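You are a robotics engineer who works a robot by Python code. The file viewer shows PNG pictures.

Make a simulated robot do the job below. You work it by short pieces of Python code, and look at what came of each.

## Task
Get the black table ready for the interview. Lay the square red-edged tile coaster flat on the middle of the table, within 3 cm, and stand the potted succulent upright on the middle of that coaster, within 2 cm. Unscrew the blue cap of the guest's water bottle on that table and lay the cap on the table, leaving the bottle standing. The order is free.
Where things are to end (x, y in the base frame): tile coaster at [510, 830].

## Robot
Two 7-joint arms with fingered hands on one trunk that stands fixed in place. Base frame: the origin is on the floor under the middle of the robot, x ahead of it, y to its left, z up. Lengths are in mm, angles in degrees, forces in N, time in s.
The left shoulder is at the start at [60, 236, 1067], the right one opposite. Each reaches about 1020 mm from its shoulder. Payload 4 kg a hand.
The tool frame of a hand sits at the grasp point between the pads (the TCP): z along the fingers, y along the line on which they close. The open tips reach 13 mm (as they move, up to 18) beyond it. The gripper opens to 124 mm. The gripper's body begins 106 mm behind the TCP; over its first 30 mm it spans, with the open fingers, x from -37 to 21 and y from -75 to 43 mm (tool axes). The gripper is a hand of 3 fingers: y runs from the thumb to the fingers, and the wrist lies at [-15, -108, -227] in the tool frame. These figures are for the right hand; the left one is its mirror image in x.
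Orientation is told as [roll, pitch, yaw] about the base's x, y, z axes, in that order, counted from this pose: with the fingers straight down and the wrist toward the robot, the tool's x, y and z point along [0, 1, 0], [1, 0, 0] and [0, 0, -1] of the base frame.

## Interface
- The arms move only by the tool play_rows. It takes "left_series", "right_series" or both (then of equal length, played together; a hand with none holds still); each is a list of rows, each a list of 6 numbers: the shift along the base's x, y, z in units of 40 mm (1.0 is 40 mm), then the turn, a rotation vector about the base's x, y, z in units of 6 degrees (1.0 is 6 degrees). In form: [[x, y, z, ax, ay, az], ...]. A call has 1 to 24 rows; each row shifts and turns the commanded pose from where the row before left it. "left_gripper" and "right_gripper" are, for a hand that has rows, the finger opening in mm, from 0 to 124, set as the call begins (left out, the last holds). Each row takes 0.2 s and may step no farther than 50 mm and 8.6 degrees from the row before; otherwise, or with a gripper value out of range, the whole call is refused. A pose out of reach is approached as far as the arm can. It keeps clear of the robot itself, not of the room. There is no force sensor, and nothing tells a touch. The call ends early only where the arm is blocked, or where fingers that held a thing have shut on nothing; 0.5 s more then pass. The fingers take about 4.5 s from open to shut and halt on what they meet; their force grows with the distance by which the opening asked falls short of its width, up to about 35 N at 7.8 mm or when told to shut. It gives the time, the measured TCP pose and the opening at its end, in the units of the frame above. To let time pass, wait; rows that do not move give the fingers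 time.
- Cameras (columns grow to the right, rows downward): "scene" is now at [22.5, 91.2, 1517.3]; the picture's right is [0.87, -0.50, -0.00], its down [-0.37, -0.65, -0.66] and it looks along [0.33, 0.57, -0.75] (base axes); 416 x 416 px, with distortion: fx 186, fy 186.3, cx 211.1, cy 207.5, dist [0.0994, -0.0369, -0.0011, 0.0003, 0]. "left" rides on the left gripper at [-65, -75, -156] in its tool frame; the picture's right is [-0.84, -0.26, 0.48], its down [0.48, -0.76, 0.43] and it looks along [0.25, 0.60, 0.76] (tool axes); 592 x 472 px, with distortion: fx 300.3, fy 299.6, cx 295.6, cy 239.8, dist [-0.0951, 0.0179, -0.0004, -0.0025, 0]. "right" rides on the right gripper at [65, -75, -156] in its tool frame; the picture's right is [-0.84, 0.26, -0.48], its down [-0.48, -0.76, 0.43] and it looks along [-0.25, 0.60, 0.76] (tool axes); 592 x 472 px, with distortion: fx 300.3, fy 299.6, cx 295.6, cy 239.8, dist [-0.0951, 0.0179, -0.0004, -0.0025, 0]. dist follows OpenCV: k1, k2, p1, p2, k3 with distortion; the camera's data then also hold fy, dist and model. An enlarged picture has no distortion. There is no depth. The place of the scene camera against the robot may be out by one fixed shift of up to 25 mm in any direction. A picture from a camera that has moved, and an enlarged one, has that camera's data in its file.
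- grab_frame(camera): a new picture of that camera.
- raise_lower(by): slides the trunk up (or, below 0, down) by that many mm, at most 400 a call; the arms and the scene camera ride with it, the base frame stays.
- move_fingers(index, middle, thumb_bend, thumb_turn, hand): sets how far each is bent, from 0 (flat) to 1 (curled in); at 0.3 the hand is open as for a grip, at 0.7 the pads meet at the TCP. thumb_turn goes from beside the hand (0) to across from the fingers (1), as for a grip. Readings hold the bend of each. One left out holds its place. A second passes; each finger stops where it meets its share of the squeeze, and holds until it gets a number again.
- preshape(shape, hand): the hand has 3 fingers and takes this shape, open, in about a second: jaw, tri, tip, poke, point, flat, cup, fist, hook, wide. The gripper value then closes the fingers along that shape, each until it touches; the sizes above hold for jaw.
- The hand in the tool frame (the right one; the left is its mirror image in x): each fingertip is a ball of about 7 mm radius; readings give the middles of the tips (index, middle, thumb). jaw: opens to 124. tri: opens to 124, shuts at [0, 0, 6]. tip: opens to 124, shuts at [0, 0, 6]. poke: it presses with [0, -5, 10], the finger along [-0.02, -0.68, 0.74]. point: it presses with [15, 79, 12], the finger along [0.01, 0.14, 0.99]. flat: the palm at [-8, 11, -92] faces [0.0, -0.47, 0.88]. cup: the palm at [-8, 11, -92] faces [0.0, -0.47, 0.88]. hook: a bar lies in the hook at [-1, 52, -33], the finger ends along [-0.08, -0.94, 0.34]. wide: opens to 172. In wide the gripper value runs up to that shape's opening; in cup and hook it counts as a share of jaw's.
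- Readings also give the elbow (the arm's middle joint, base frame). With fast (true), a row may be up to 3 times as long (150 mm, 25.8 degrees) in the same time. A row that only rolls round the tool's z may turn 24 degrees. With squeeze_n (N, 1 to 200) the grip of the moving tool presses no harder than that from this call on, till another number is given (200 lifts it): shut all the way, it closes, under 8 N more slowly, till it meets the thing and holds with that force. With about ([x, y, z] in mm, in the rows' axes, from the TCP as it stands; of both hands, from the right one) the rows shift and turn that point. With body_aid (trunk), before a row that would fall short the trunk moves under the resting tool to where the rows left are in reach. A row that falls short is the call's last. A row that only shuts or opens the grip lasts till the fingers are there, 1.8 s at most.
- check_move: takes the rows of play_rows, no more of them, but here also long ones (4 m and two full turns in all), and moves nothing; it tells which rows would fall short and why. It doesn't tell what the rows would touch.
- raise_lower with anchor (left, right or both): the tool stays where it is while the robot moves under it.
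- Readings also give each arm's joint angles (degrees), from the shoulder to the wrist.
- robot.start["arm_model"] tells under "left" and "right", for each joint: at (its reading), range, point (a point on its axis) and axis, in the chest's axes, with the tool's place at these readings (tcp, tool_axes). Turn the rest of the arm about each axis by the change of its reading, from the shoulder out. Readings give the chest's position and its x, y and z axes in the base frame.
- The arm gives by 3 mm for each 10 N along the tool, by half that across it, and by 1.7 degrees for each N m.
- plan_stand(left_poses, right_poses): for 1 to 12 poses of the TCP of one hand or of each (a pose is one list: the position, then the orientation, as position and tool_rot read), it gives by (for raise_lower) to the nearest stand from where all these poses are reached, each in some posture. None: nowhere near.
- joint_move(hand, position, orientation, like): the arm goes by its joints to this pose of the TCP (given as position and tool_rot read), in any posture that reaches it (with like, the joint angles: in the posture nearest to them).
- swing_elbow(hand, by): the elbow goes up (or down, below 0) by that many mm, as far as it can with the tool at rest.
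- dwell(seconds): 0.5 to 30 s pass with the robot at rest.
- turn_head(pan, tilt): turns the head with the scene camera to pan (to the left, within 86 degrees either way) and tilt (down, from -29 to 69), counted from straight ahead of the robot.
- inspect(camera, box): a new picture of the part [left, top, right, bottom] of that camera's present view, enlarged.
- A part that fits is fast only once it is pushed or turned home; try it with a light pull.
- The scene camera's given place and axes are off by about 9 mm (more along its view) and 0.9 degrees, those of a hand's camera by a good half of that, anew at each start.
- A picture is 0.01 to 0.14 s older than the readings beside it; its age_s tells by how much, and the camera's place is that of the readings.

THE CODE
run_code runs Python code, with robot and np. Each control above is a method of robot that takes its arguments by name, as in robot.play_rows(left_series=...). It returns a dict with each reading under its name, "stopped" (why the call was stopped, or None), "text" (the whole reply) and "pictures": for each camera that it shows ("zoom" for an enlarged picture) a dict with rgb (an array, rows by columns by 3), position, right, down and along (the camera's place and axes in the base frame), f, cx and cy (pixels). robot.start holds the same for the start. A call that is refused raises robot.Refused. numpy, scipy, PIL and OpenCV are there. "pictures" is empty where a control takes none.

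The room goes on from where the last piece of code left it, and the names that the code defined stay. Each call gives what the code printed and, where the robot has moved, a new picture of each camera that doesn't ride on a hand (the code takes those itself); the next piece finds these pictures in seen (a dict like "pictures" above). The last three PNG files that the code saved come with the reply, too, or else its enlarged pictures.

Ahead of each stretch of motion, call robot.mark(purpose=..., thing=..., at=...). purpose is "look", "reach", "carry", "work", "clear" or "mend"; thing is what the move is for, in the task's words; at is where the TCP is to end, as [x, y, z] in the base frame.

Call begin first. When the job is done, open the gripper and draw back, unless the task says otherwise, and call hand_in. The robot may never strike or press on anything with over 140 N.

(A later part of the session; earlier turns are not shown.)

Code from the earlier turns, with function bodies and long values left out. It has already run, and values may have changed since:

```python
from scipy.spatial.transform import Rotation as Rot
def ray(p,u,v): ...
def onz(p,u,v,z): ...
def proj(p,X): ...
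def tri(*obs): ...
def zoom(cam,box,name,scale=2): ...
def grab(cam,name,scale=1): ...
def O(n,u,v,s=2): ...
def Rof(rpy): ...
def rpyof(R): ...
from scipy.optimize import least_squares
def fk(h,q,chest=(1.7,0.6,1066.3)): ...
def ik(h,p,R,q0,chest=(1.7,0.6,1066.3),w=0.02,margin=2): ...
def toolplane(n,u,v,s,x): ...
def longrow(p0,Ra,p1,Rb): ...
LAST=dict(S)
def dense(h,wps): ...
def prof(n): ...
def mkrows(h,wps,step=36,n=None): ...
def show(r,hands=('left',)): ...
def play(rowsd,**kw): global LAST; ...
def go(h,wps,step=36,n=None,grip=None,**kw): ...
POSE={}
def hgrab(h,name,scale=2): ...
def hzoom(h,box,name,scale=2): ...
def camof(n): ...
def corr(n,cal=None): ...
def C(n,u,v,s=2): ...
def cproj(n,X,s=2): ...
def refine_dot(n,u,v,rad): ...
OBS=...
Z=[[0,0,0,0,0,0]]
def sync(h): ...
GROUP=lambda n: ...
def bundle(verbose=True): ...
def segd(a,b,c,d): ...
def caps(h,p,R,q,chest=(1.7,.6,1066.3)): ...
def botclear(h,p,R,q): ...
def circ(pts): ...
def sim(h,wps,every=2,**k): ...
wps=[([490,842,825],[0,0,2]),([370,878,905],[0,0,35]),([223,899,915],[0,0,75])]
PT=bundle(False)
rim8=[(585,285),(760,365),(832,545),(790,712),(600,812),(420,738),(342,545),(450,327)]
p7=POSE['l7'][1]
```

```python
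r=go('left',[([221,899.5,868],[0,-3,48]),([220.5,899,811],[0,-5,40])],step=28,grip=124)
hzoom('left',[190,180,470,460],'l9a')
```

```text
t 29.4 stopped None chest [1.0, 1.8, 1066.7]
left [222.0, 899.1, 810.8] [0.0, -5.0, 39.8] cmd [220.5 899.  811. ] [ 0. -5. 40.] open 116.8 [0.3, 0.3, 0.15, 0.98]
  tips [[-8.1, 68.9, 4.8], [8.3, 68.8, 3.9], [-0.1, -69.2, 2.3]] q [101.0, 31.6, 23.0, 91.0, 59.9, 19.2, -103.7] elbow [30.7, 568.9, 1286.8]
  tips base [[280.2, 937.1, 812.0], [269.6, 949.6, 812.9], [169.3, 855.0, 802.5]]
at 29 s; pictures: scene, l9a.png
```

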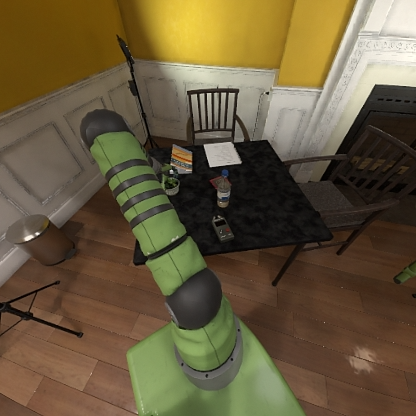

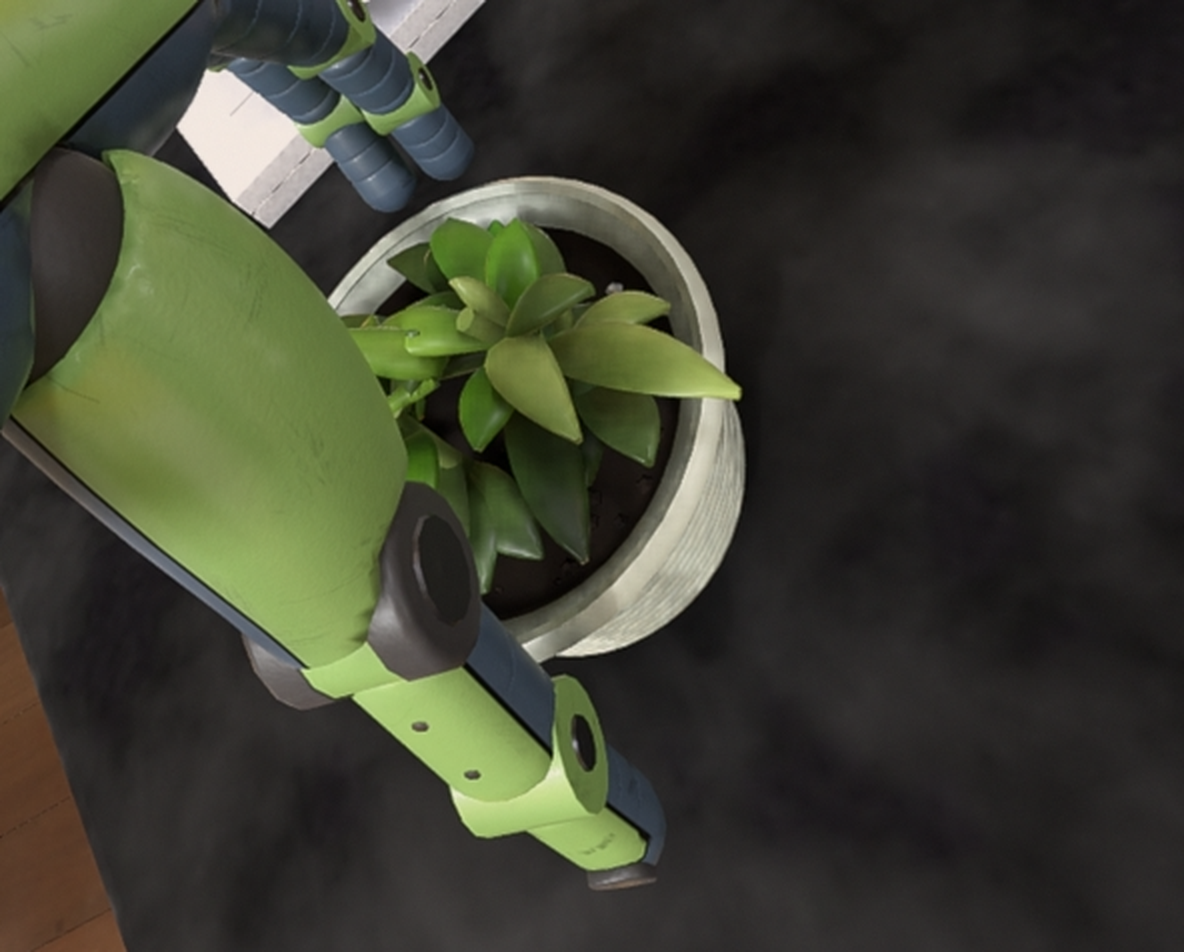

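```python
rim9=[(330,298),(420,210),(545,177),(650,215),(712,300),(722,420),(690,520),(620,605),(540,661)]
for z in [815,819,823]: print(z,circ([onz(*C('l9a',u,v),z) for u,v in rim9]),circ([onz(*C('l8a',u,v),z) for u,v in rim8]))
print(tri(C('l9a',741,397),C('l8a',775,780)),tri(C('l9a',741,397),C('sb',413,370)), onz(*C('l9a',271,227),750),PT['bk0'])
zoom('scene',[145,155,195,205],'sp2',2)
```

```text
815 (array([223.8, 900.9]), np.float64(50.21027105667112)) (array([221.1, 901.7]), np.float64(50.245831165974735))
819 (array([223., 898.]), np.float64(48.88052285203434)) (array([221.7, 900.2]), np.float64(49.48532868266609))
823 (array([222.2, 895.1]), np.float64(47.55077464738719)) (array([222.4, 898.8]), np.float64(48.72482619936029))
(array([228.6, 841.4, 837.5]), [np.float64(1.2434698946715397), np.float64(1.243469894671453)]) (array([228. , 839. , 840.5]), [np.float64(0.32193364258034013), np.float64(0.3219336425803358)]) [ 277.  1062.7  750. ] [ 275.2 1065.9  750. ]
at 31 s; pictures: sp2.png
```

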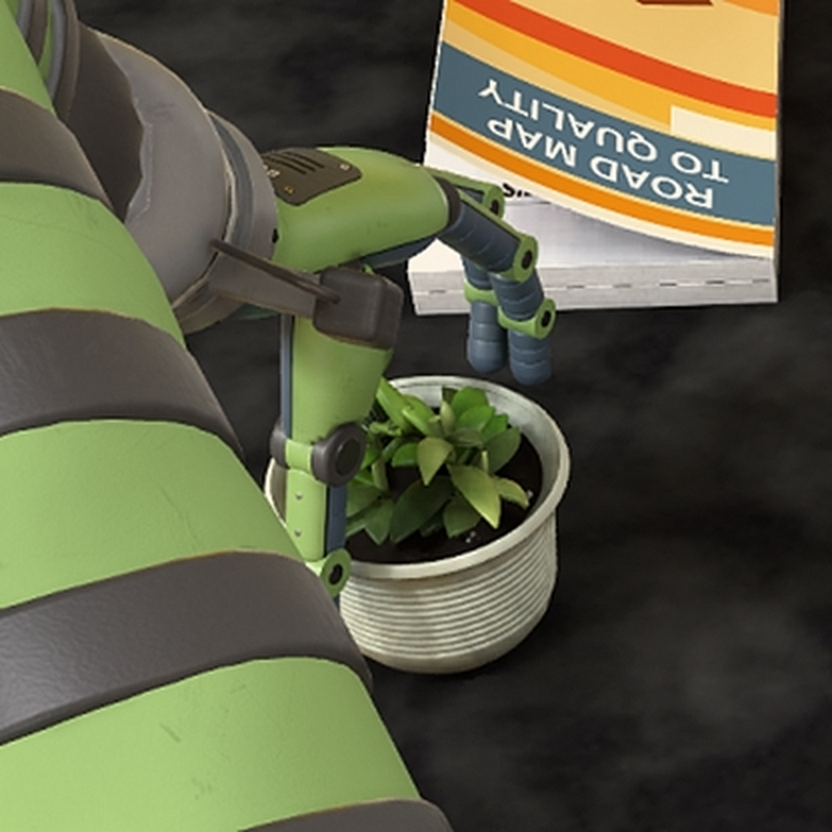

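```python
r=go('left',[([219.5,897.5,808.5],[0,-5,40])],n=2,grip=80,squeeze_n=18)
r=play({'left':Z})
hzoom('left',[190,180,470,460],'l10a');zoom('scene',[145,155,195,205],'sp3',2)
```

```text
t 34.4 stopped None chest [0.9, 2.0, 1067.1]
left [217.9, 896.9, 810.3] [0.1, -4.7, 39.8] cmd [219.5 897.5 808.5] [ 0. -5. 40.] open 93.2 [0.4, 0.4, 0.4, 0.99]
  tips [[-7.7, 54.6, 4.3], [9.7, 53.9, 5.8], [0.2, -59.0, 4.3]] q [101.1, 31.6, 23.0, 91.4, 59.9, 19.0, -103.9] elbow [26.8, 569.8, 1282.0]
  tips base [[264.9, 926.0, 810.5], [253.3, 939.0, 809.0], [172.9, 859.6, 801.2]]
t 36.2 stopped None chest [1.1, 2.1, 1067.1]
left [219.3, 897.1, 808.9] [0.0, -4.7, 39.8] cmd [219.5 897.5 808.5] [ 0. -5. 40.] open 92.5 [0.41, 0.41, 0.38, 0.99]
  tips [[-6.8, 52.3, 5.9], [9.3, 51.2, 4.7], [-1.2, -49.3, 6.9]] q [101.3, 31.6, 23.1, 91.3, 60.0, 19.2, -104.1] elbow [27.7, 566.7, 1285.2]
  tips base [[264.1, 925.6, 807.3], [252.8, 937.2, 808.4], [182.8, 865.1, 798.0]]
at 36 s; pictures: scene, l10a.png, sp3.png
```

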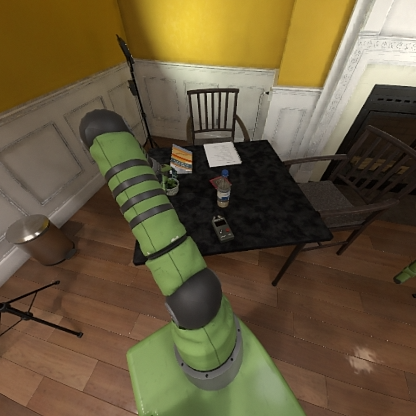

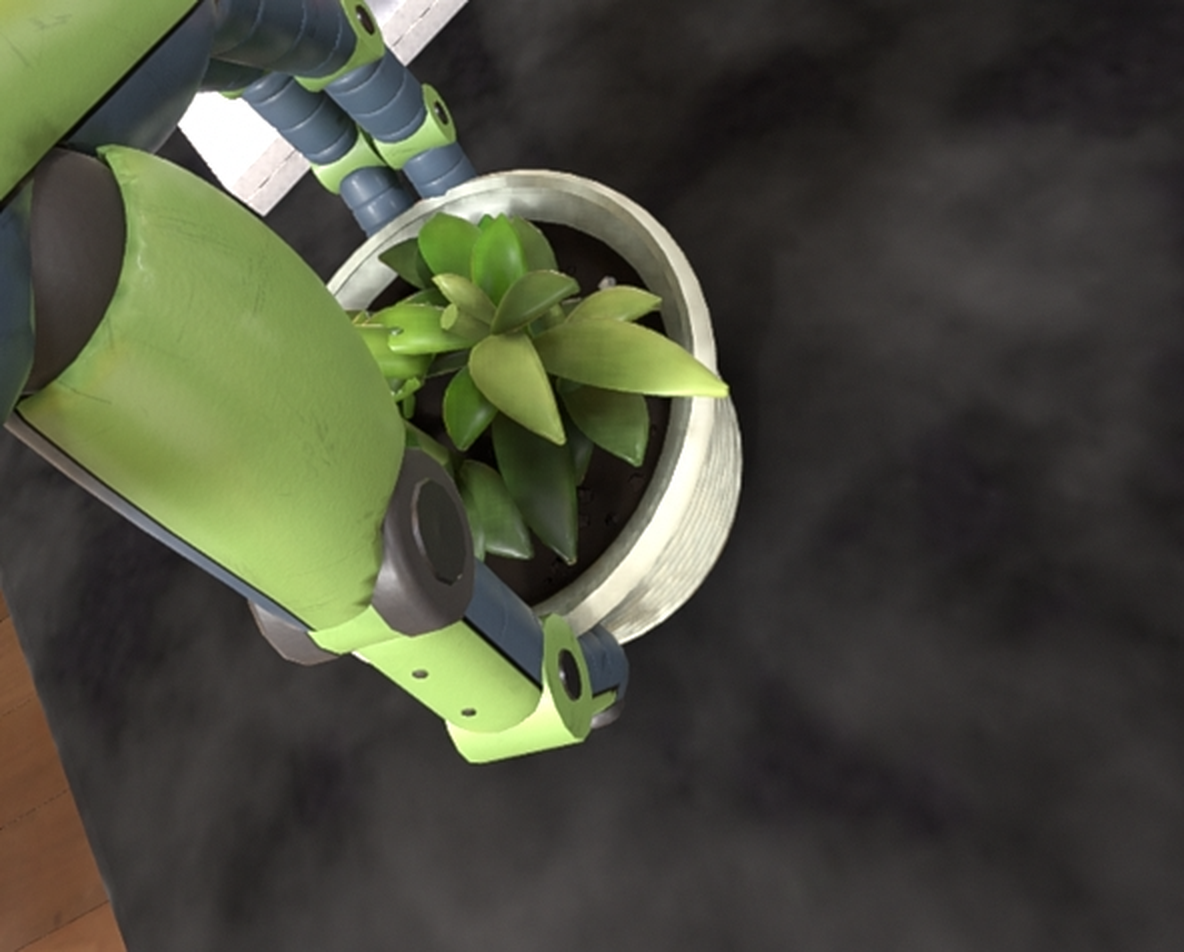

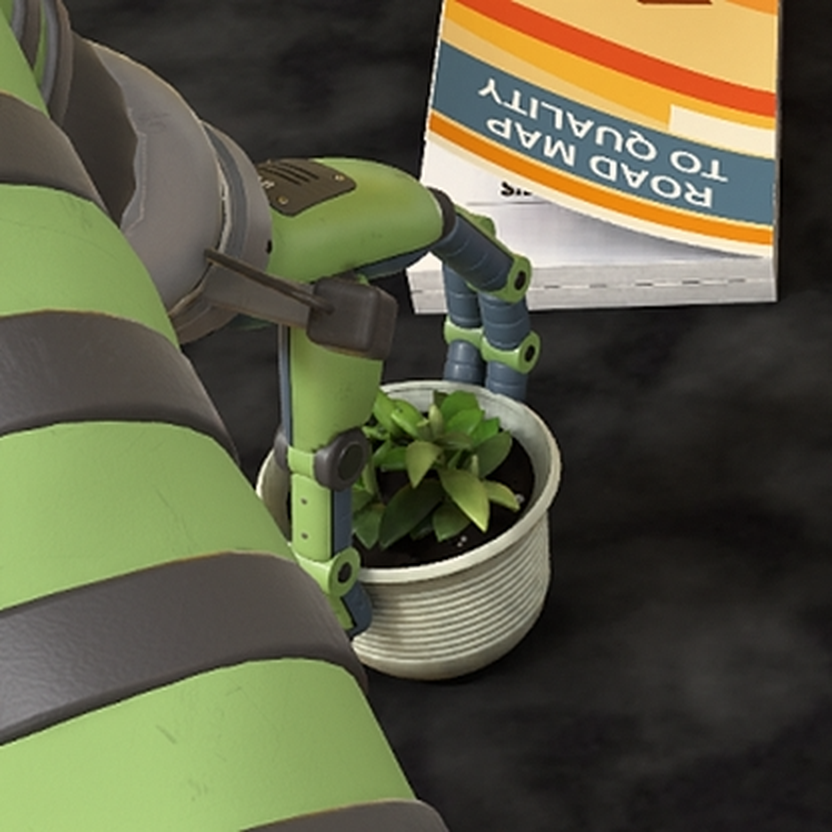

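```python
print(circ([onz(*C('l10a',u,v),817.5) for u,v in [(327,286),(420,202),(540,170),(645,210),(708,300),(716,410),(685,510),(620,600),(580,636)]]))
robot.mark(purpose='carry',thing='potted succulent',at=[509,831,814])
r=go('left',[([222,897,830],[0,-5,39]),([250,892,850],[0,-5,33])],step=18)
hzoom('left',[190,180,470,460],'l11a');zoom('scene',[145,145,245,215],'sp4',3)
```

```text
(array([219.9, 899.3]), np.float64(49.67494164973996))
t 38.5 stopped None chest [1.2, 1.8, 1067.3]
left [251.1, 891.6, 850.9] [0.0, -4.9, 33.0] cmd [250. 892. 850.] [-0. -5. 33.] open 90.9 [0.39, 0.39, 0.44, 0.99]
  tips [[-7.9, 54.0, 5.2], [8.9, 55.0, 5.0], [-1.2, -47.7, 5.1]] q [96.1, 28.0, 19.0, 89.3, 52.4, 25.8, -97.1] elbow [49.1, 555.8, 1304.4]
  tips base [[300.9, 914.5, 850.3], [292.6, 929.1, 850.6], [212.3, 864.9, 841.7]]
at 39 s; pictures: scene, l11a.png, sp4.png
```

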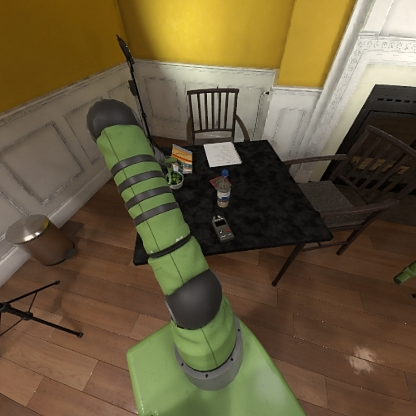

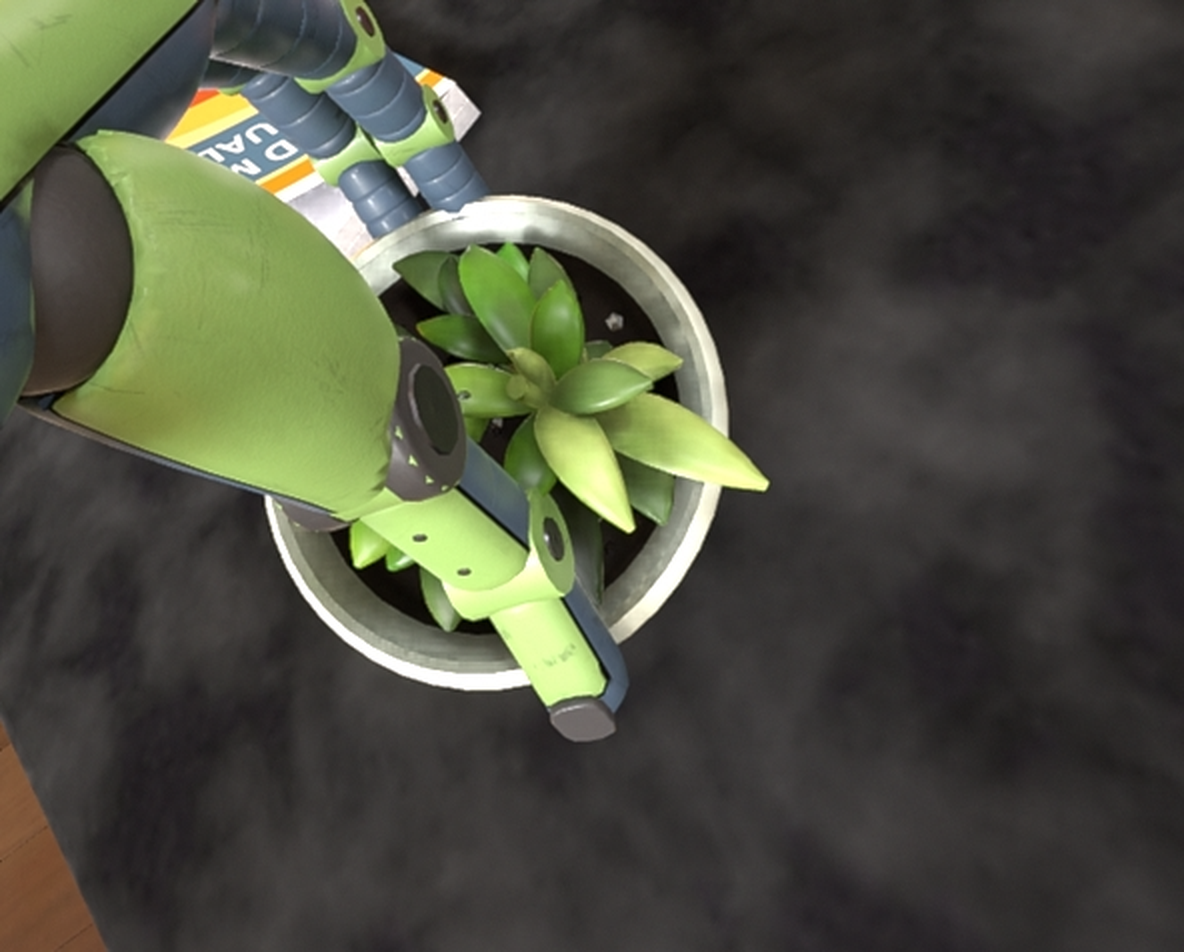

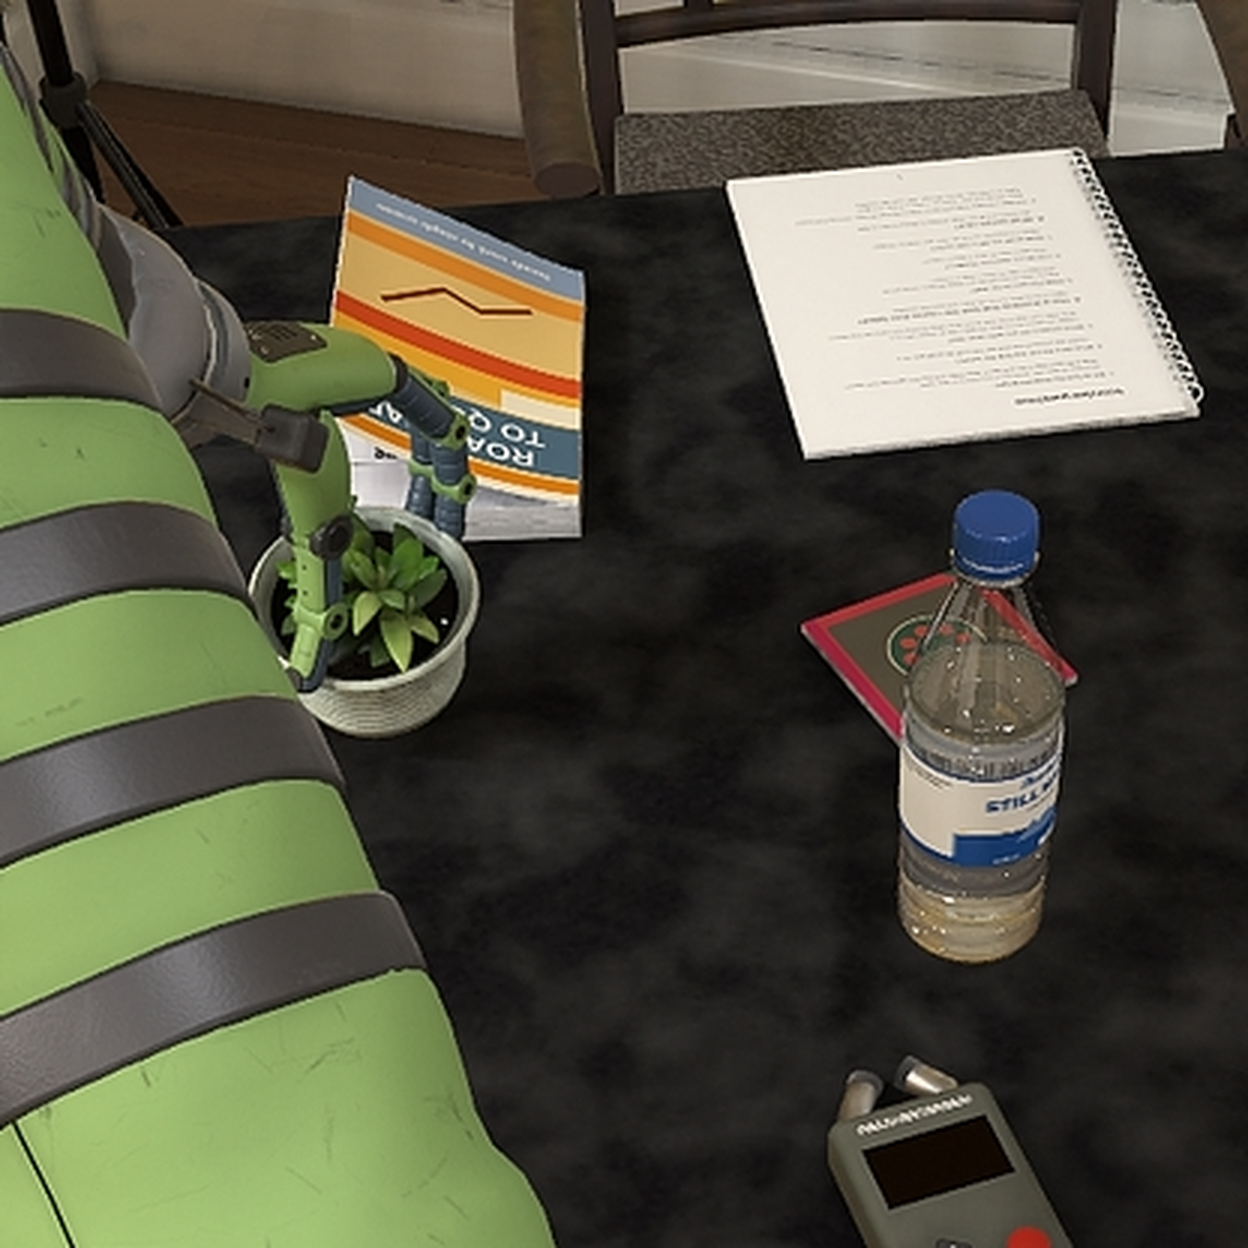

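```python
pc=np.array([222,899.5,818.]);leaf={'long':([228.4,841.8,837.6],(768,486),(406,671)),'pale':([212.7,857,851.5],(632,530),(357,638)),'r':([246.2,866.2,819.5],(681,360),(439,643))}
rimA=[(355,265),(430,212),(520,195),(640,240),(722,360),(722,490),(680,590),(620,643),(490,691),(370,660),(290,575),(265,495)]
rimB=[(248,592),(275,540),(400,510),(455,538),(481,590),(455,655),(390,690),(335,692)]
RA=[ray(*C('l11a',*a)) for a in rimA]+[ray(*C('sp4',*a,3)) for a in rimB]
LR=[(np.array(v[0])-pc,ray(*C('l11a',*v[1])),ray(*C('sp4',*v[2],3))) for v in leaf.values()]
def fitpot(RA,LR,x0):
    def f(x):
        R=Rot.from_rotvec(x[3:]).as_matrix();n=R[:,2];res=[]
        for o,d in RA: X=o+d*((x[:3]-o)@n)/(d@n);res.append(np.linalg.norm(X-x[:3])-49.6)
        for l,*rs in LR:
            for o,d in rs: res+=list(np.cross(x[:3]+R@l-o,d)*.5)
        return res
    s=least_squares(f,x0);return s.x[:3],Rot.from_rotvec(s.x[3:]).as_matrix(),s.cost
c,Rp,e=fitpot(RA,LR,[250,890,845,0,0,0]);h,p,R,t=POSE['l11a']
print(c,Rp[:,2].round(3).tolist(),np.degrees(np.arccos(Rp[2,2])),e)
print('in tool',R.T@(c-p),(R.T@Rp[:,2]).round(3).tolist(),'tips in pot',((p+t@R.T-c)@Rp))
print('base',c-Rp[:,2]*68)
```

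```text
[251.  897.8 846.8] [-0.061, -0.242, 0.968] 14.474118746926921 10.360340657126313
in tool [5.2 2.9 4.4] [-0.17, -0.1, -0.98] tips in pot [[ 45.7  26.1  -3.7]
 [ 34.6  38.5  -6.4]
 [-31.6 -39.7   5.4]]
base [255.2 914.3 781. ]
at 39 s; pictures: none, as the robot has not moved
```

```python
def level_pose(c,Rp,p,R,yaw):
    n=Rp[:,2];ax=np.cross(n,[0,0,1]);Rl_=Rot.from_rotvec(ax/np.linalg.norm(ax)*np.arccos(n[2])).as_matrix()@R
    Rn=Rot.from_euler('z',yaw-rpyof(Rl_)[2],degrees=True).as_matrix()@Rl_
    return Rn,R.T@(c-n*68-p)
print('coaster',[onz(*C('sp4',u,v,3),755.8) for u,v in [(801,626),(1078,677)]])
Rn,bt=level_pose(c,Rp,p,R,12);Rm,_=level_pose(c,Rp,p,R,24)
wps=[(np.array([345,884,768])-Rm@bt,Rm),(np.array([509,831,768])-Rn@bt,Rn)]
print(bt,rpyof(Rn));sim('left',wps,step=18)
hzoom('left',[190,180,470,460],'l11b')
```

```text
coaster [array([458.5, 879.1, 755.8]), array([555.3, 779.7, 755.8])]
[16.8  9.7 71. ] [-9.9  5.7 12. ]
[250. 892. 850.] [-0. -5. 33.] [ 96.  29.  19.  89.  52.  26. -97.] 0 {'upper': 429, 'fore': 275, 'wrist': 253, 'palm': 224, 'cam': 206}
[263.3 890.6 848.6] [-1. -3. 32.] [ 92.  29.  16.  86.  48.  28. -92.] 0 {'upper': 419, 'fore': 268, 'wrist': 245, 'palm': 217, 'cam': 197}
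[294.2 887.  845.5] [-4.  0. 29.] [ 84.  32.   9.  80.  40.  34. -81.] 0 {'upper': 394, 'fore': 250, 'wrist': 229, 'palm': 203, 'cam': 179}
[329.2 881.9 842.5] [-8.  4. 26.] [ 78.  36.   5.  71.  33.  42. -71.] 0 {'upper': 359, 'fore': 231, 'wrist': 213, 'palm': 190, 'cam': 162}
[363.9 874.7 840.5] [-10.   6.  23.] [ 73.  39.   3.  66.  30.  46. -67.] 0 {'upper': 332, 'fore': 208, 'wrist': 195, 'palm': 177, 'cam': 143}
[398.1 865.4 839.7] [-10.   6.  20.] [ 70.  40.   3.  64.  28.  46. -65.] 0 {'upper': 316, 'fore': 184, 'wrist': 173, 'palm': 164, 'cam': 120}
[432.  854.4 839.7] [-10.   6.  18.] [ 67.  42.   3.  62.  27.  47. -63.] 0 {'upper': 299, 'fore': 162, 'wrist': 154, 'palm': 154, 'cam': 101}
[465.7 842.2 840.3] [-10.   6.  15.] [ 64.  43.   2.  59.  25.  48. -62.] 0 {'upper': 283, 'fore': 142, 'wrist': 138, 'palm': 143, 'cam': 86}
[495.  831.  841.1] [-10.   6.  13.] [ 61.  45.   2.  56.  24.  49. -60.] 0 {'upper': 267, 'fore': 126, 'wrist': 129, 'palm': 136, 'cam': 78}
[507.6 826.2 841.5] [-10.   6.  12.] [ 60.  46.   2.  55.  23.  50. -60.] 0 {'upper': 260, 'fore': 120, 'wrist': 126, 'palm': 134, 'cam': 77}
every row is in reach
left fingertips at the last pose, as now bent (base frame): [[562.0, 828.0, 834.0], [559.0, 845.0, 831.0], [461.0, 814.0, 843.0]]
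18 rows
at 39 s; pictures: scene, l11b.png
```

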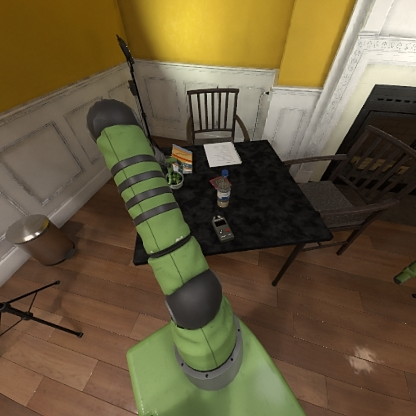

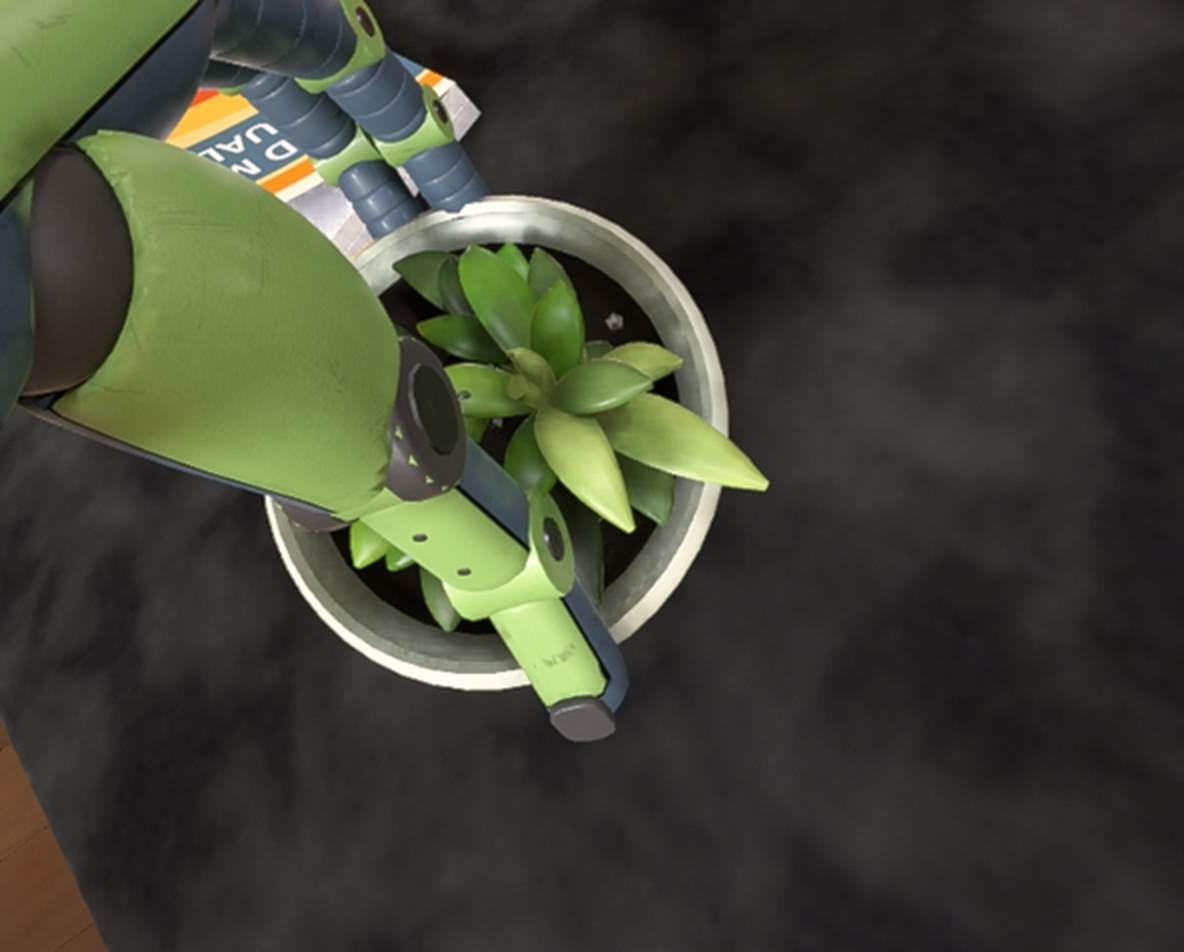

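```python
Rm2,_=level_pose(c,Rp,p,R,20)
r=go('left',[(np.array([400,868,768])-Rm2@bt,Rm2)],step=20)
hzoom('left',[190,180,470,460],'l12a');zoom('scene',[165,150,245,215],'sp5',3);hgrab('left','l12')
```

```text
t 41.3 stopped None chest [1.6, 1.9, 1067.3]
left [401.1, 862.4, 841.8] [-10.2, 5.7, 19.9] cmd [399.2 863.  841.5] [-9.9  5.7 20. ] open 90.8 [0.39, 0.39, 0.44, 0.99]
  tips [[-7.9, 54.0, 5.2], [8.9, 55.0, 5.0], [-1.2, -47.7, 5.1]] q [70.1, 39.2, 3.3, 65.2, 28.3, 46.2, -64.9] elbow [158.9, 578.5, 1239.7]
  tips base [[454.2, 872.4, 832.7], [449.3, 888.2, 829.9], [356.7, 844.1, 841.8]]
at 41 s; pictures: scene, l12a.png, sp5.png, l12.png
```

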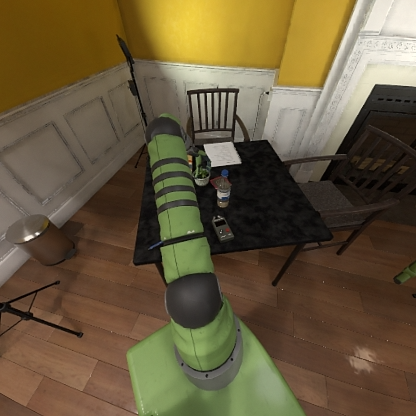

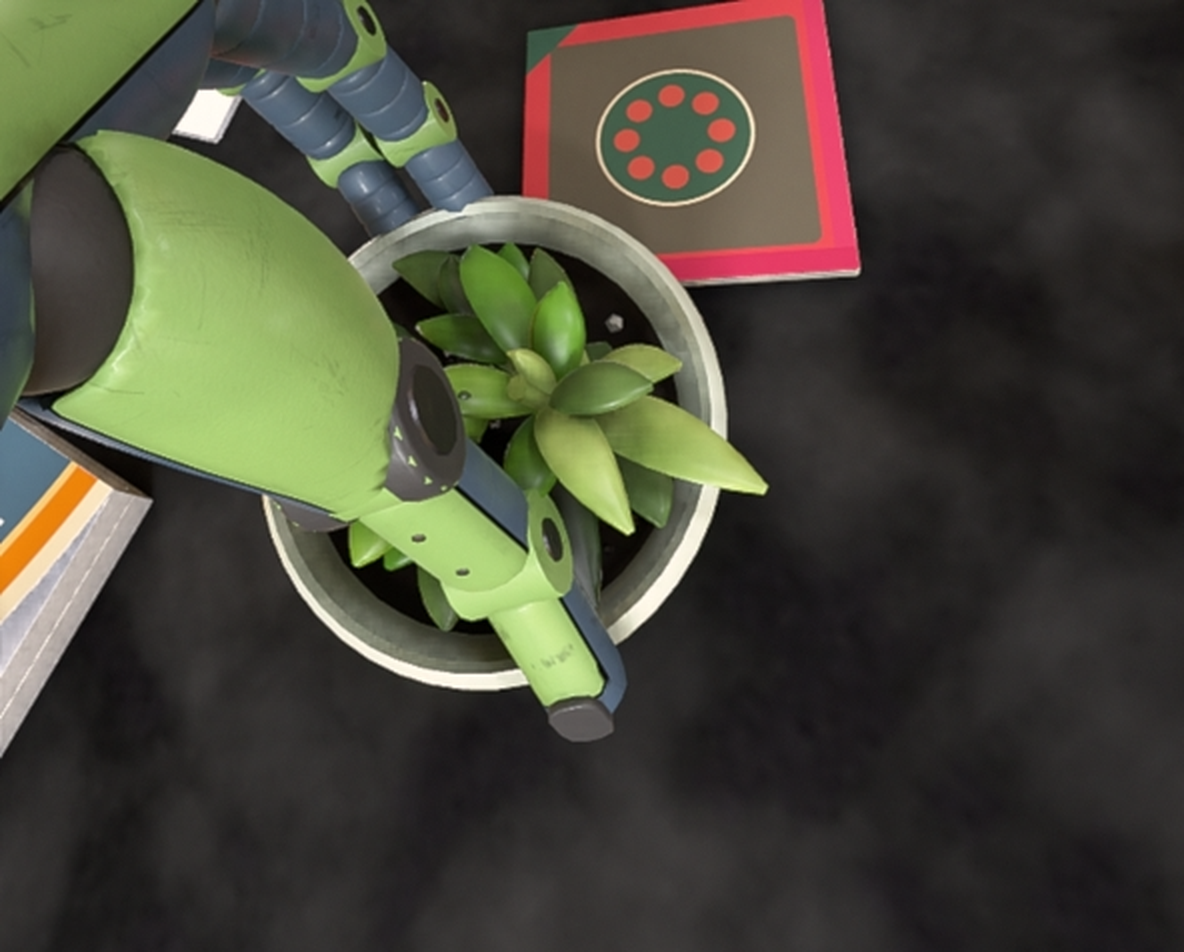

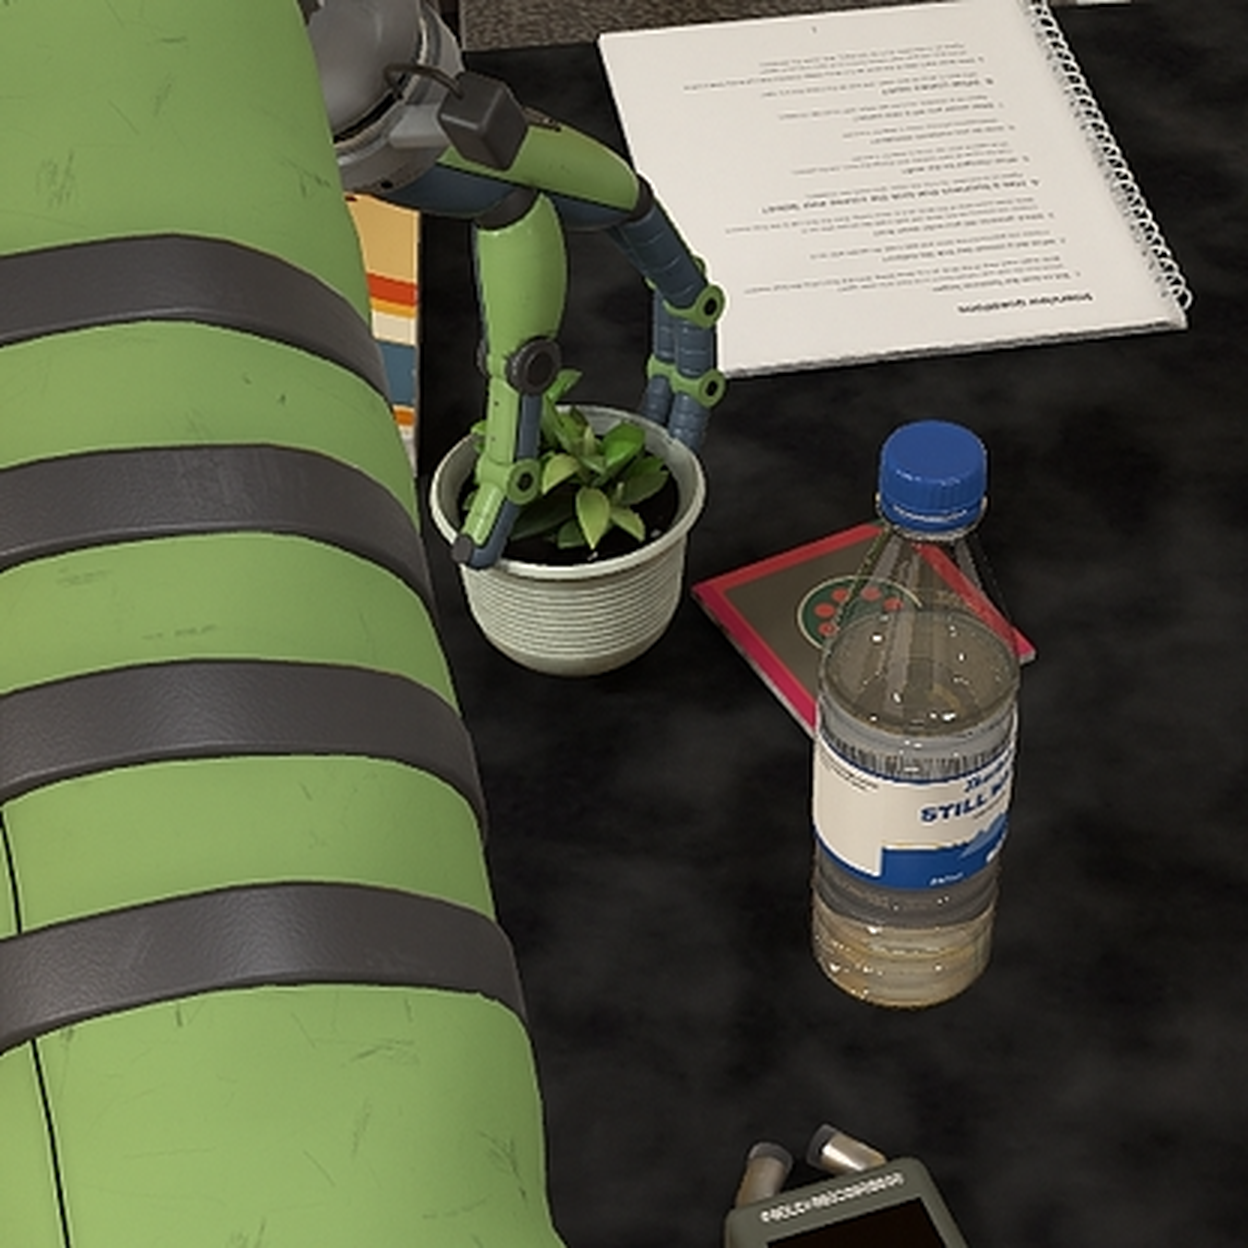

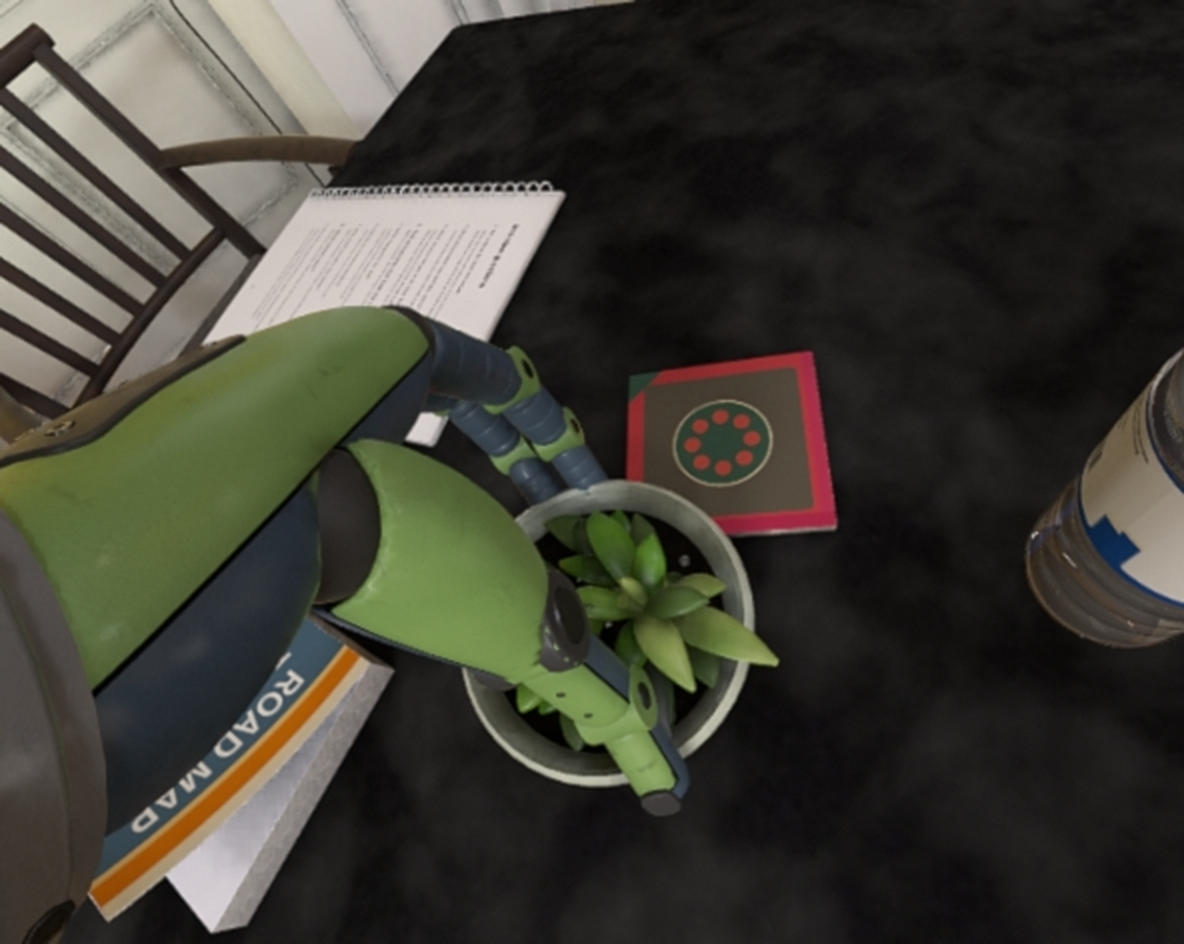

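```python
print('coaster',onz(*C('l12a',674,135),755.8))
r=go('left',[(np.array([508,831.5,767])-Rn@bt,Rn)],step=20)
r=go('left',[(np.array([508,831.5,755])-Rn@bt,Rn)],n=3)
hzoom('left',[190,180,470,460],'l13a');zoom('scene',[190,150,250,210],'sp6',3)
```

```text
coaster [509.3 829.5 755.8]
t 43.4 stopped None chest [1.6, 2.6, 1066.3]
left [507.0, 825.6, 839.3] [-9.9, 5.9, 12.0] cmd [506.6 826.7 840.5] [-9.9  5.7 12. ] open 90.9 [0.39, 0.39, 0.44, 0.99]
  tips [[-7.9, 54.0, 5.2], [8.9, 55.0, 5.0], [-1.2, -47.7, 5.1]] q [59.9, 45.0, 2.2, 56.2, 23.0, 49.0, -59.5] elbow [216.3, 574.3, 1214.5]
  tips base [[561.0, 828.2, 830.0], [558.2, 844.6, 827.2], [460.5, 813.6, 839.4]]
t 44.4 stopped None chest [1.6, 2.6, 1066.3]
left [508.3, 825.1, 829.9] [-9.8, 5.8, 12.1] cmd [506.6 826.7 828.5] [-9.9  5.7 12. ] open 90.9 [0.39, 0.39, 0.44, 0.99]
  tips [[-7.9, 54.0, 5.2], [8.9, 55.0, 5.0], [-1.2, -47.7, 5.1]] q [60.2, 45.9, 2.5, 56.2, 23.2, 48.2, -60.1] elbow [217.2, 573.9, 1208.4]
  tips base [[562.3, 827.8, 820.7], [559.5, 844.2, 817.9], [461.9, 813.0, 829.9]]
at 44 s; pictures: scene, l13a.png, sp6.png
```

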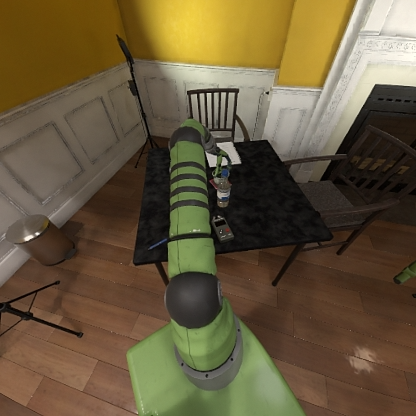

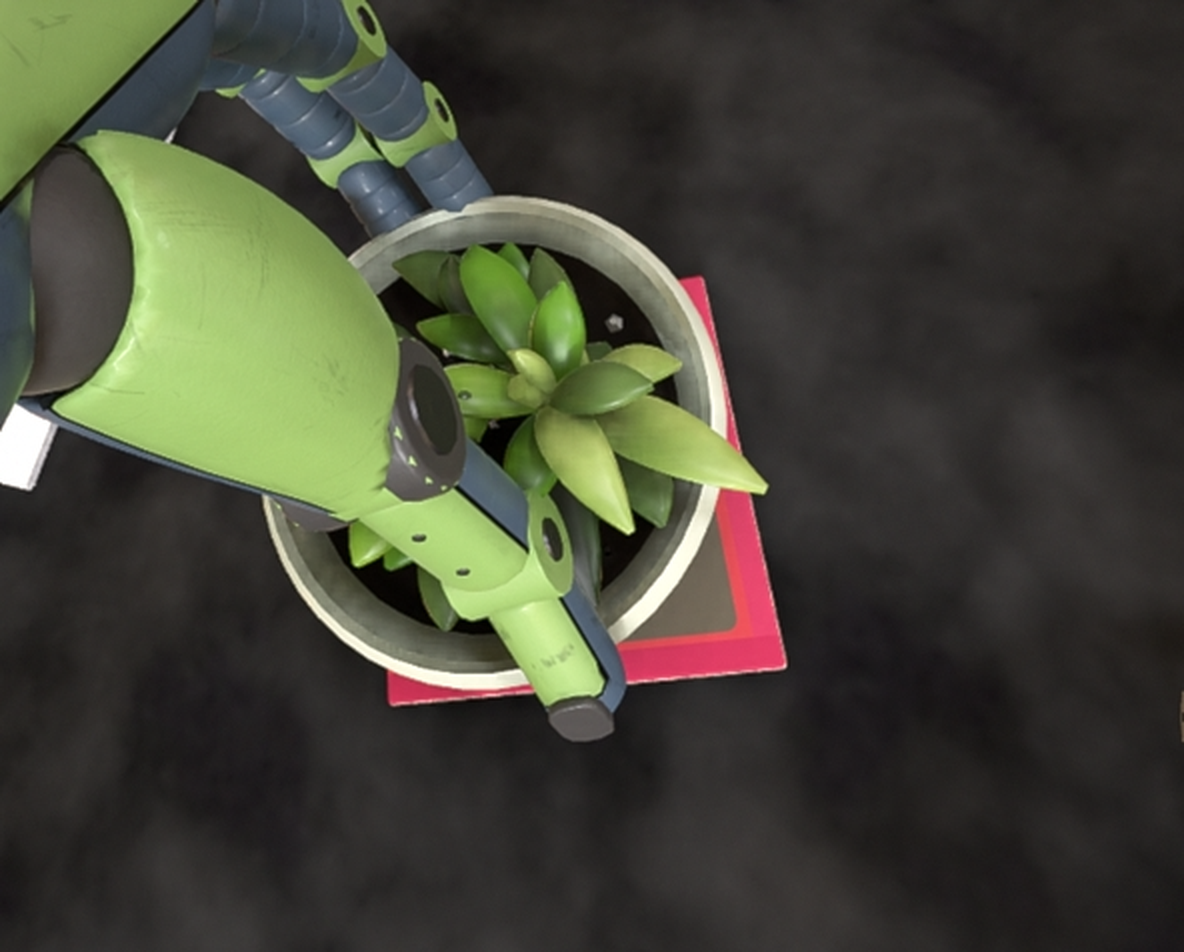

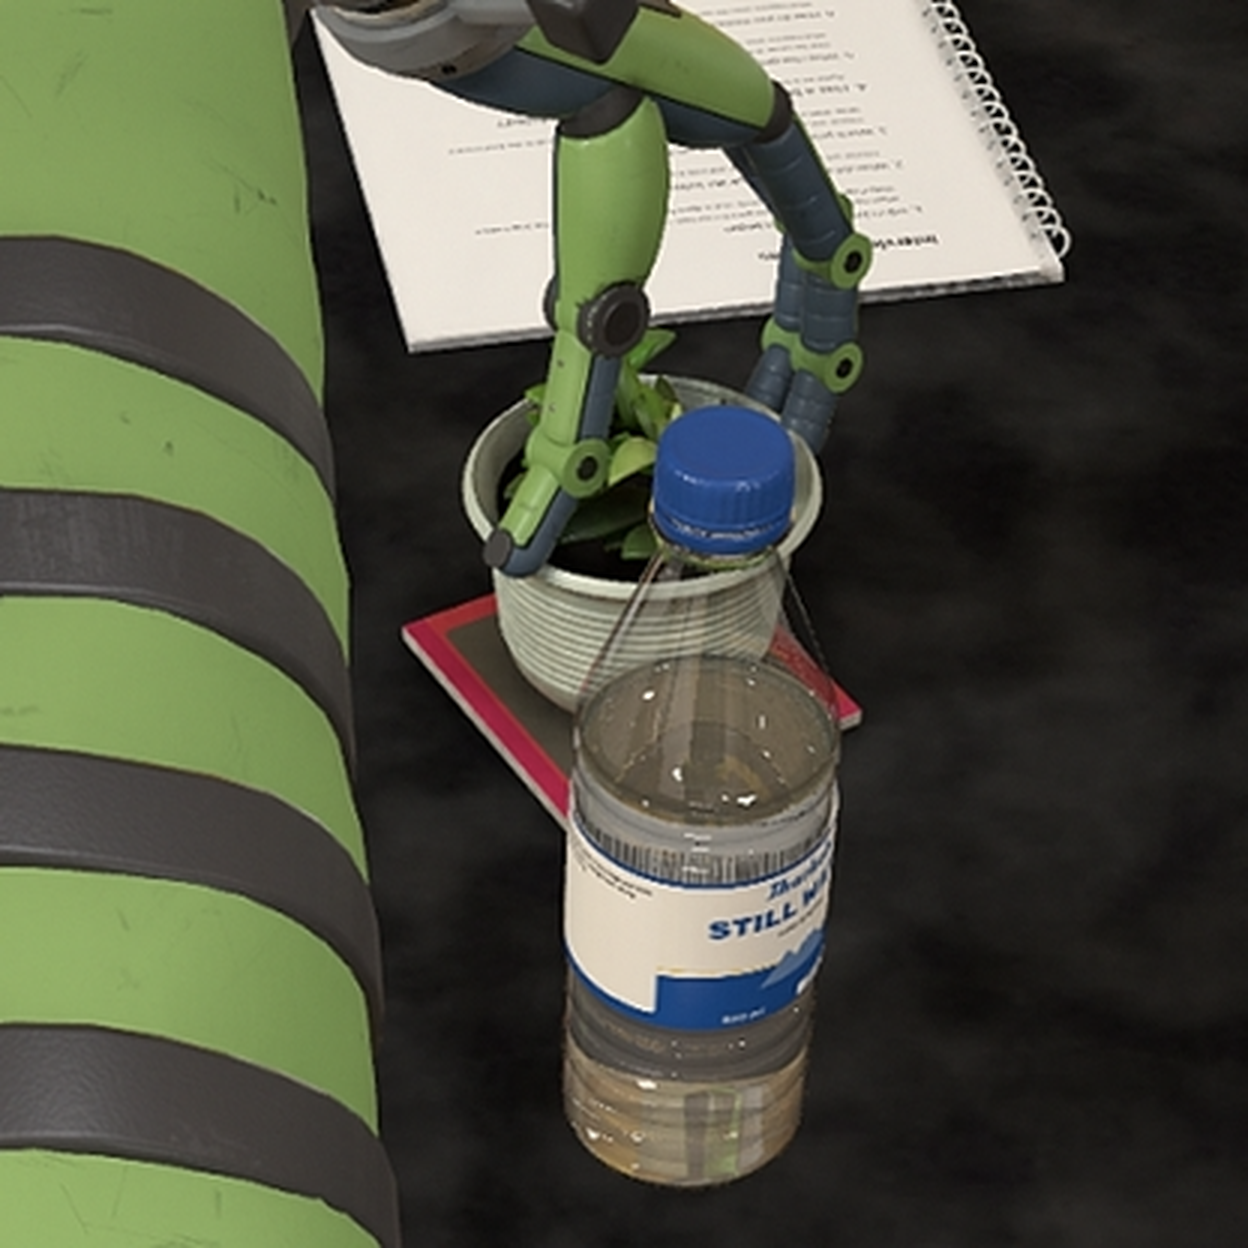

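```python
robot.mark(purpose='clear',thing='potted succulent',at=[507,827,828])
r=play({'left':[[0,0,-.02,0,0,0],[0,0,0,0,0,0]]},left_gripper=120)
hzoom('left',[190,180,470,460],'l14a');zoom('scene',[190,150,250,210],'sp7',3)
E=[C('l12',1140,400),C('l12',1085,470),C('sp6',569,830,3),C('sp6',564,940,3),C('sp6',838,830,3),C('sp6',821,960,3),C('la',850,152),C('l12',1184,632)]
def cyl(E,x0):
    def f(x):
        out=[]
        for e in E:
            o,d=ray(*e);n=np.array([-d[1],d[0]]);n/=np.linalg.norm(n);out.append(abs((x[:2]-o[:2])@n)-x[2])
        return out
    s=least_squares(f,x0);return s.x,s.fun
print(cyl(E,[428,675,32]))
for z in [960,965,970,975]: print(z,onz(*C('sp6',725,446,3),z),onz(*C('sp6',655,470,3),z-5),onz(*C('sp6',795,470,3),z-5))
```

```text
t 46.0 stopped None chest [1.5, 2.4, 1066.3]
left [508.4, 826.0, 829.6] [-9.8, 5.8, 12.1] cmd [506.6 826.7 827.7] [-9.9  5.7 12. ] open 114.3 [0.32, 0.31, 0.34, 0.98]
  tips [[-8.4, 65.7, 4.7], [9.3, 67.0, 4.9], [0.0, -66.9, 1.7]] q [60.2, 46.0, 2.5, 56.0, 23.2, 48.2, -60.0] elbow [217.1, 576.5, 1208.1]
  tips base [[573.9, 830.8, 819.8], [571.2, 848.0, 816.5], [443.2, 811.7, 834.7]]
(array([431. , 678.7,  32.2]), array([ 0. , -1.2,  0.6,  1.1,  0.8, -0.1,  0.3, -1.6]))
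960 [436.9 688.3 960. ] [422.1 694.3 955. ] [449.7 678.3 955. ]
965 [433.2 683.1 965. ] [418.6 689.  960. ] [445.9 673.1 960. ]
970 [429.5 677.8 970. ] [415.1 683.7 965. ] [442.1 668.  965. ]
975 [425.8 672.5 975. ] [411.5 678.4 970. ] [438.3 662.8 970. ]
at 46 s; pictures: scene, l14a.png, sp7.png
```

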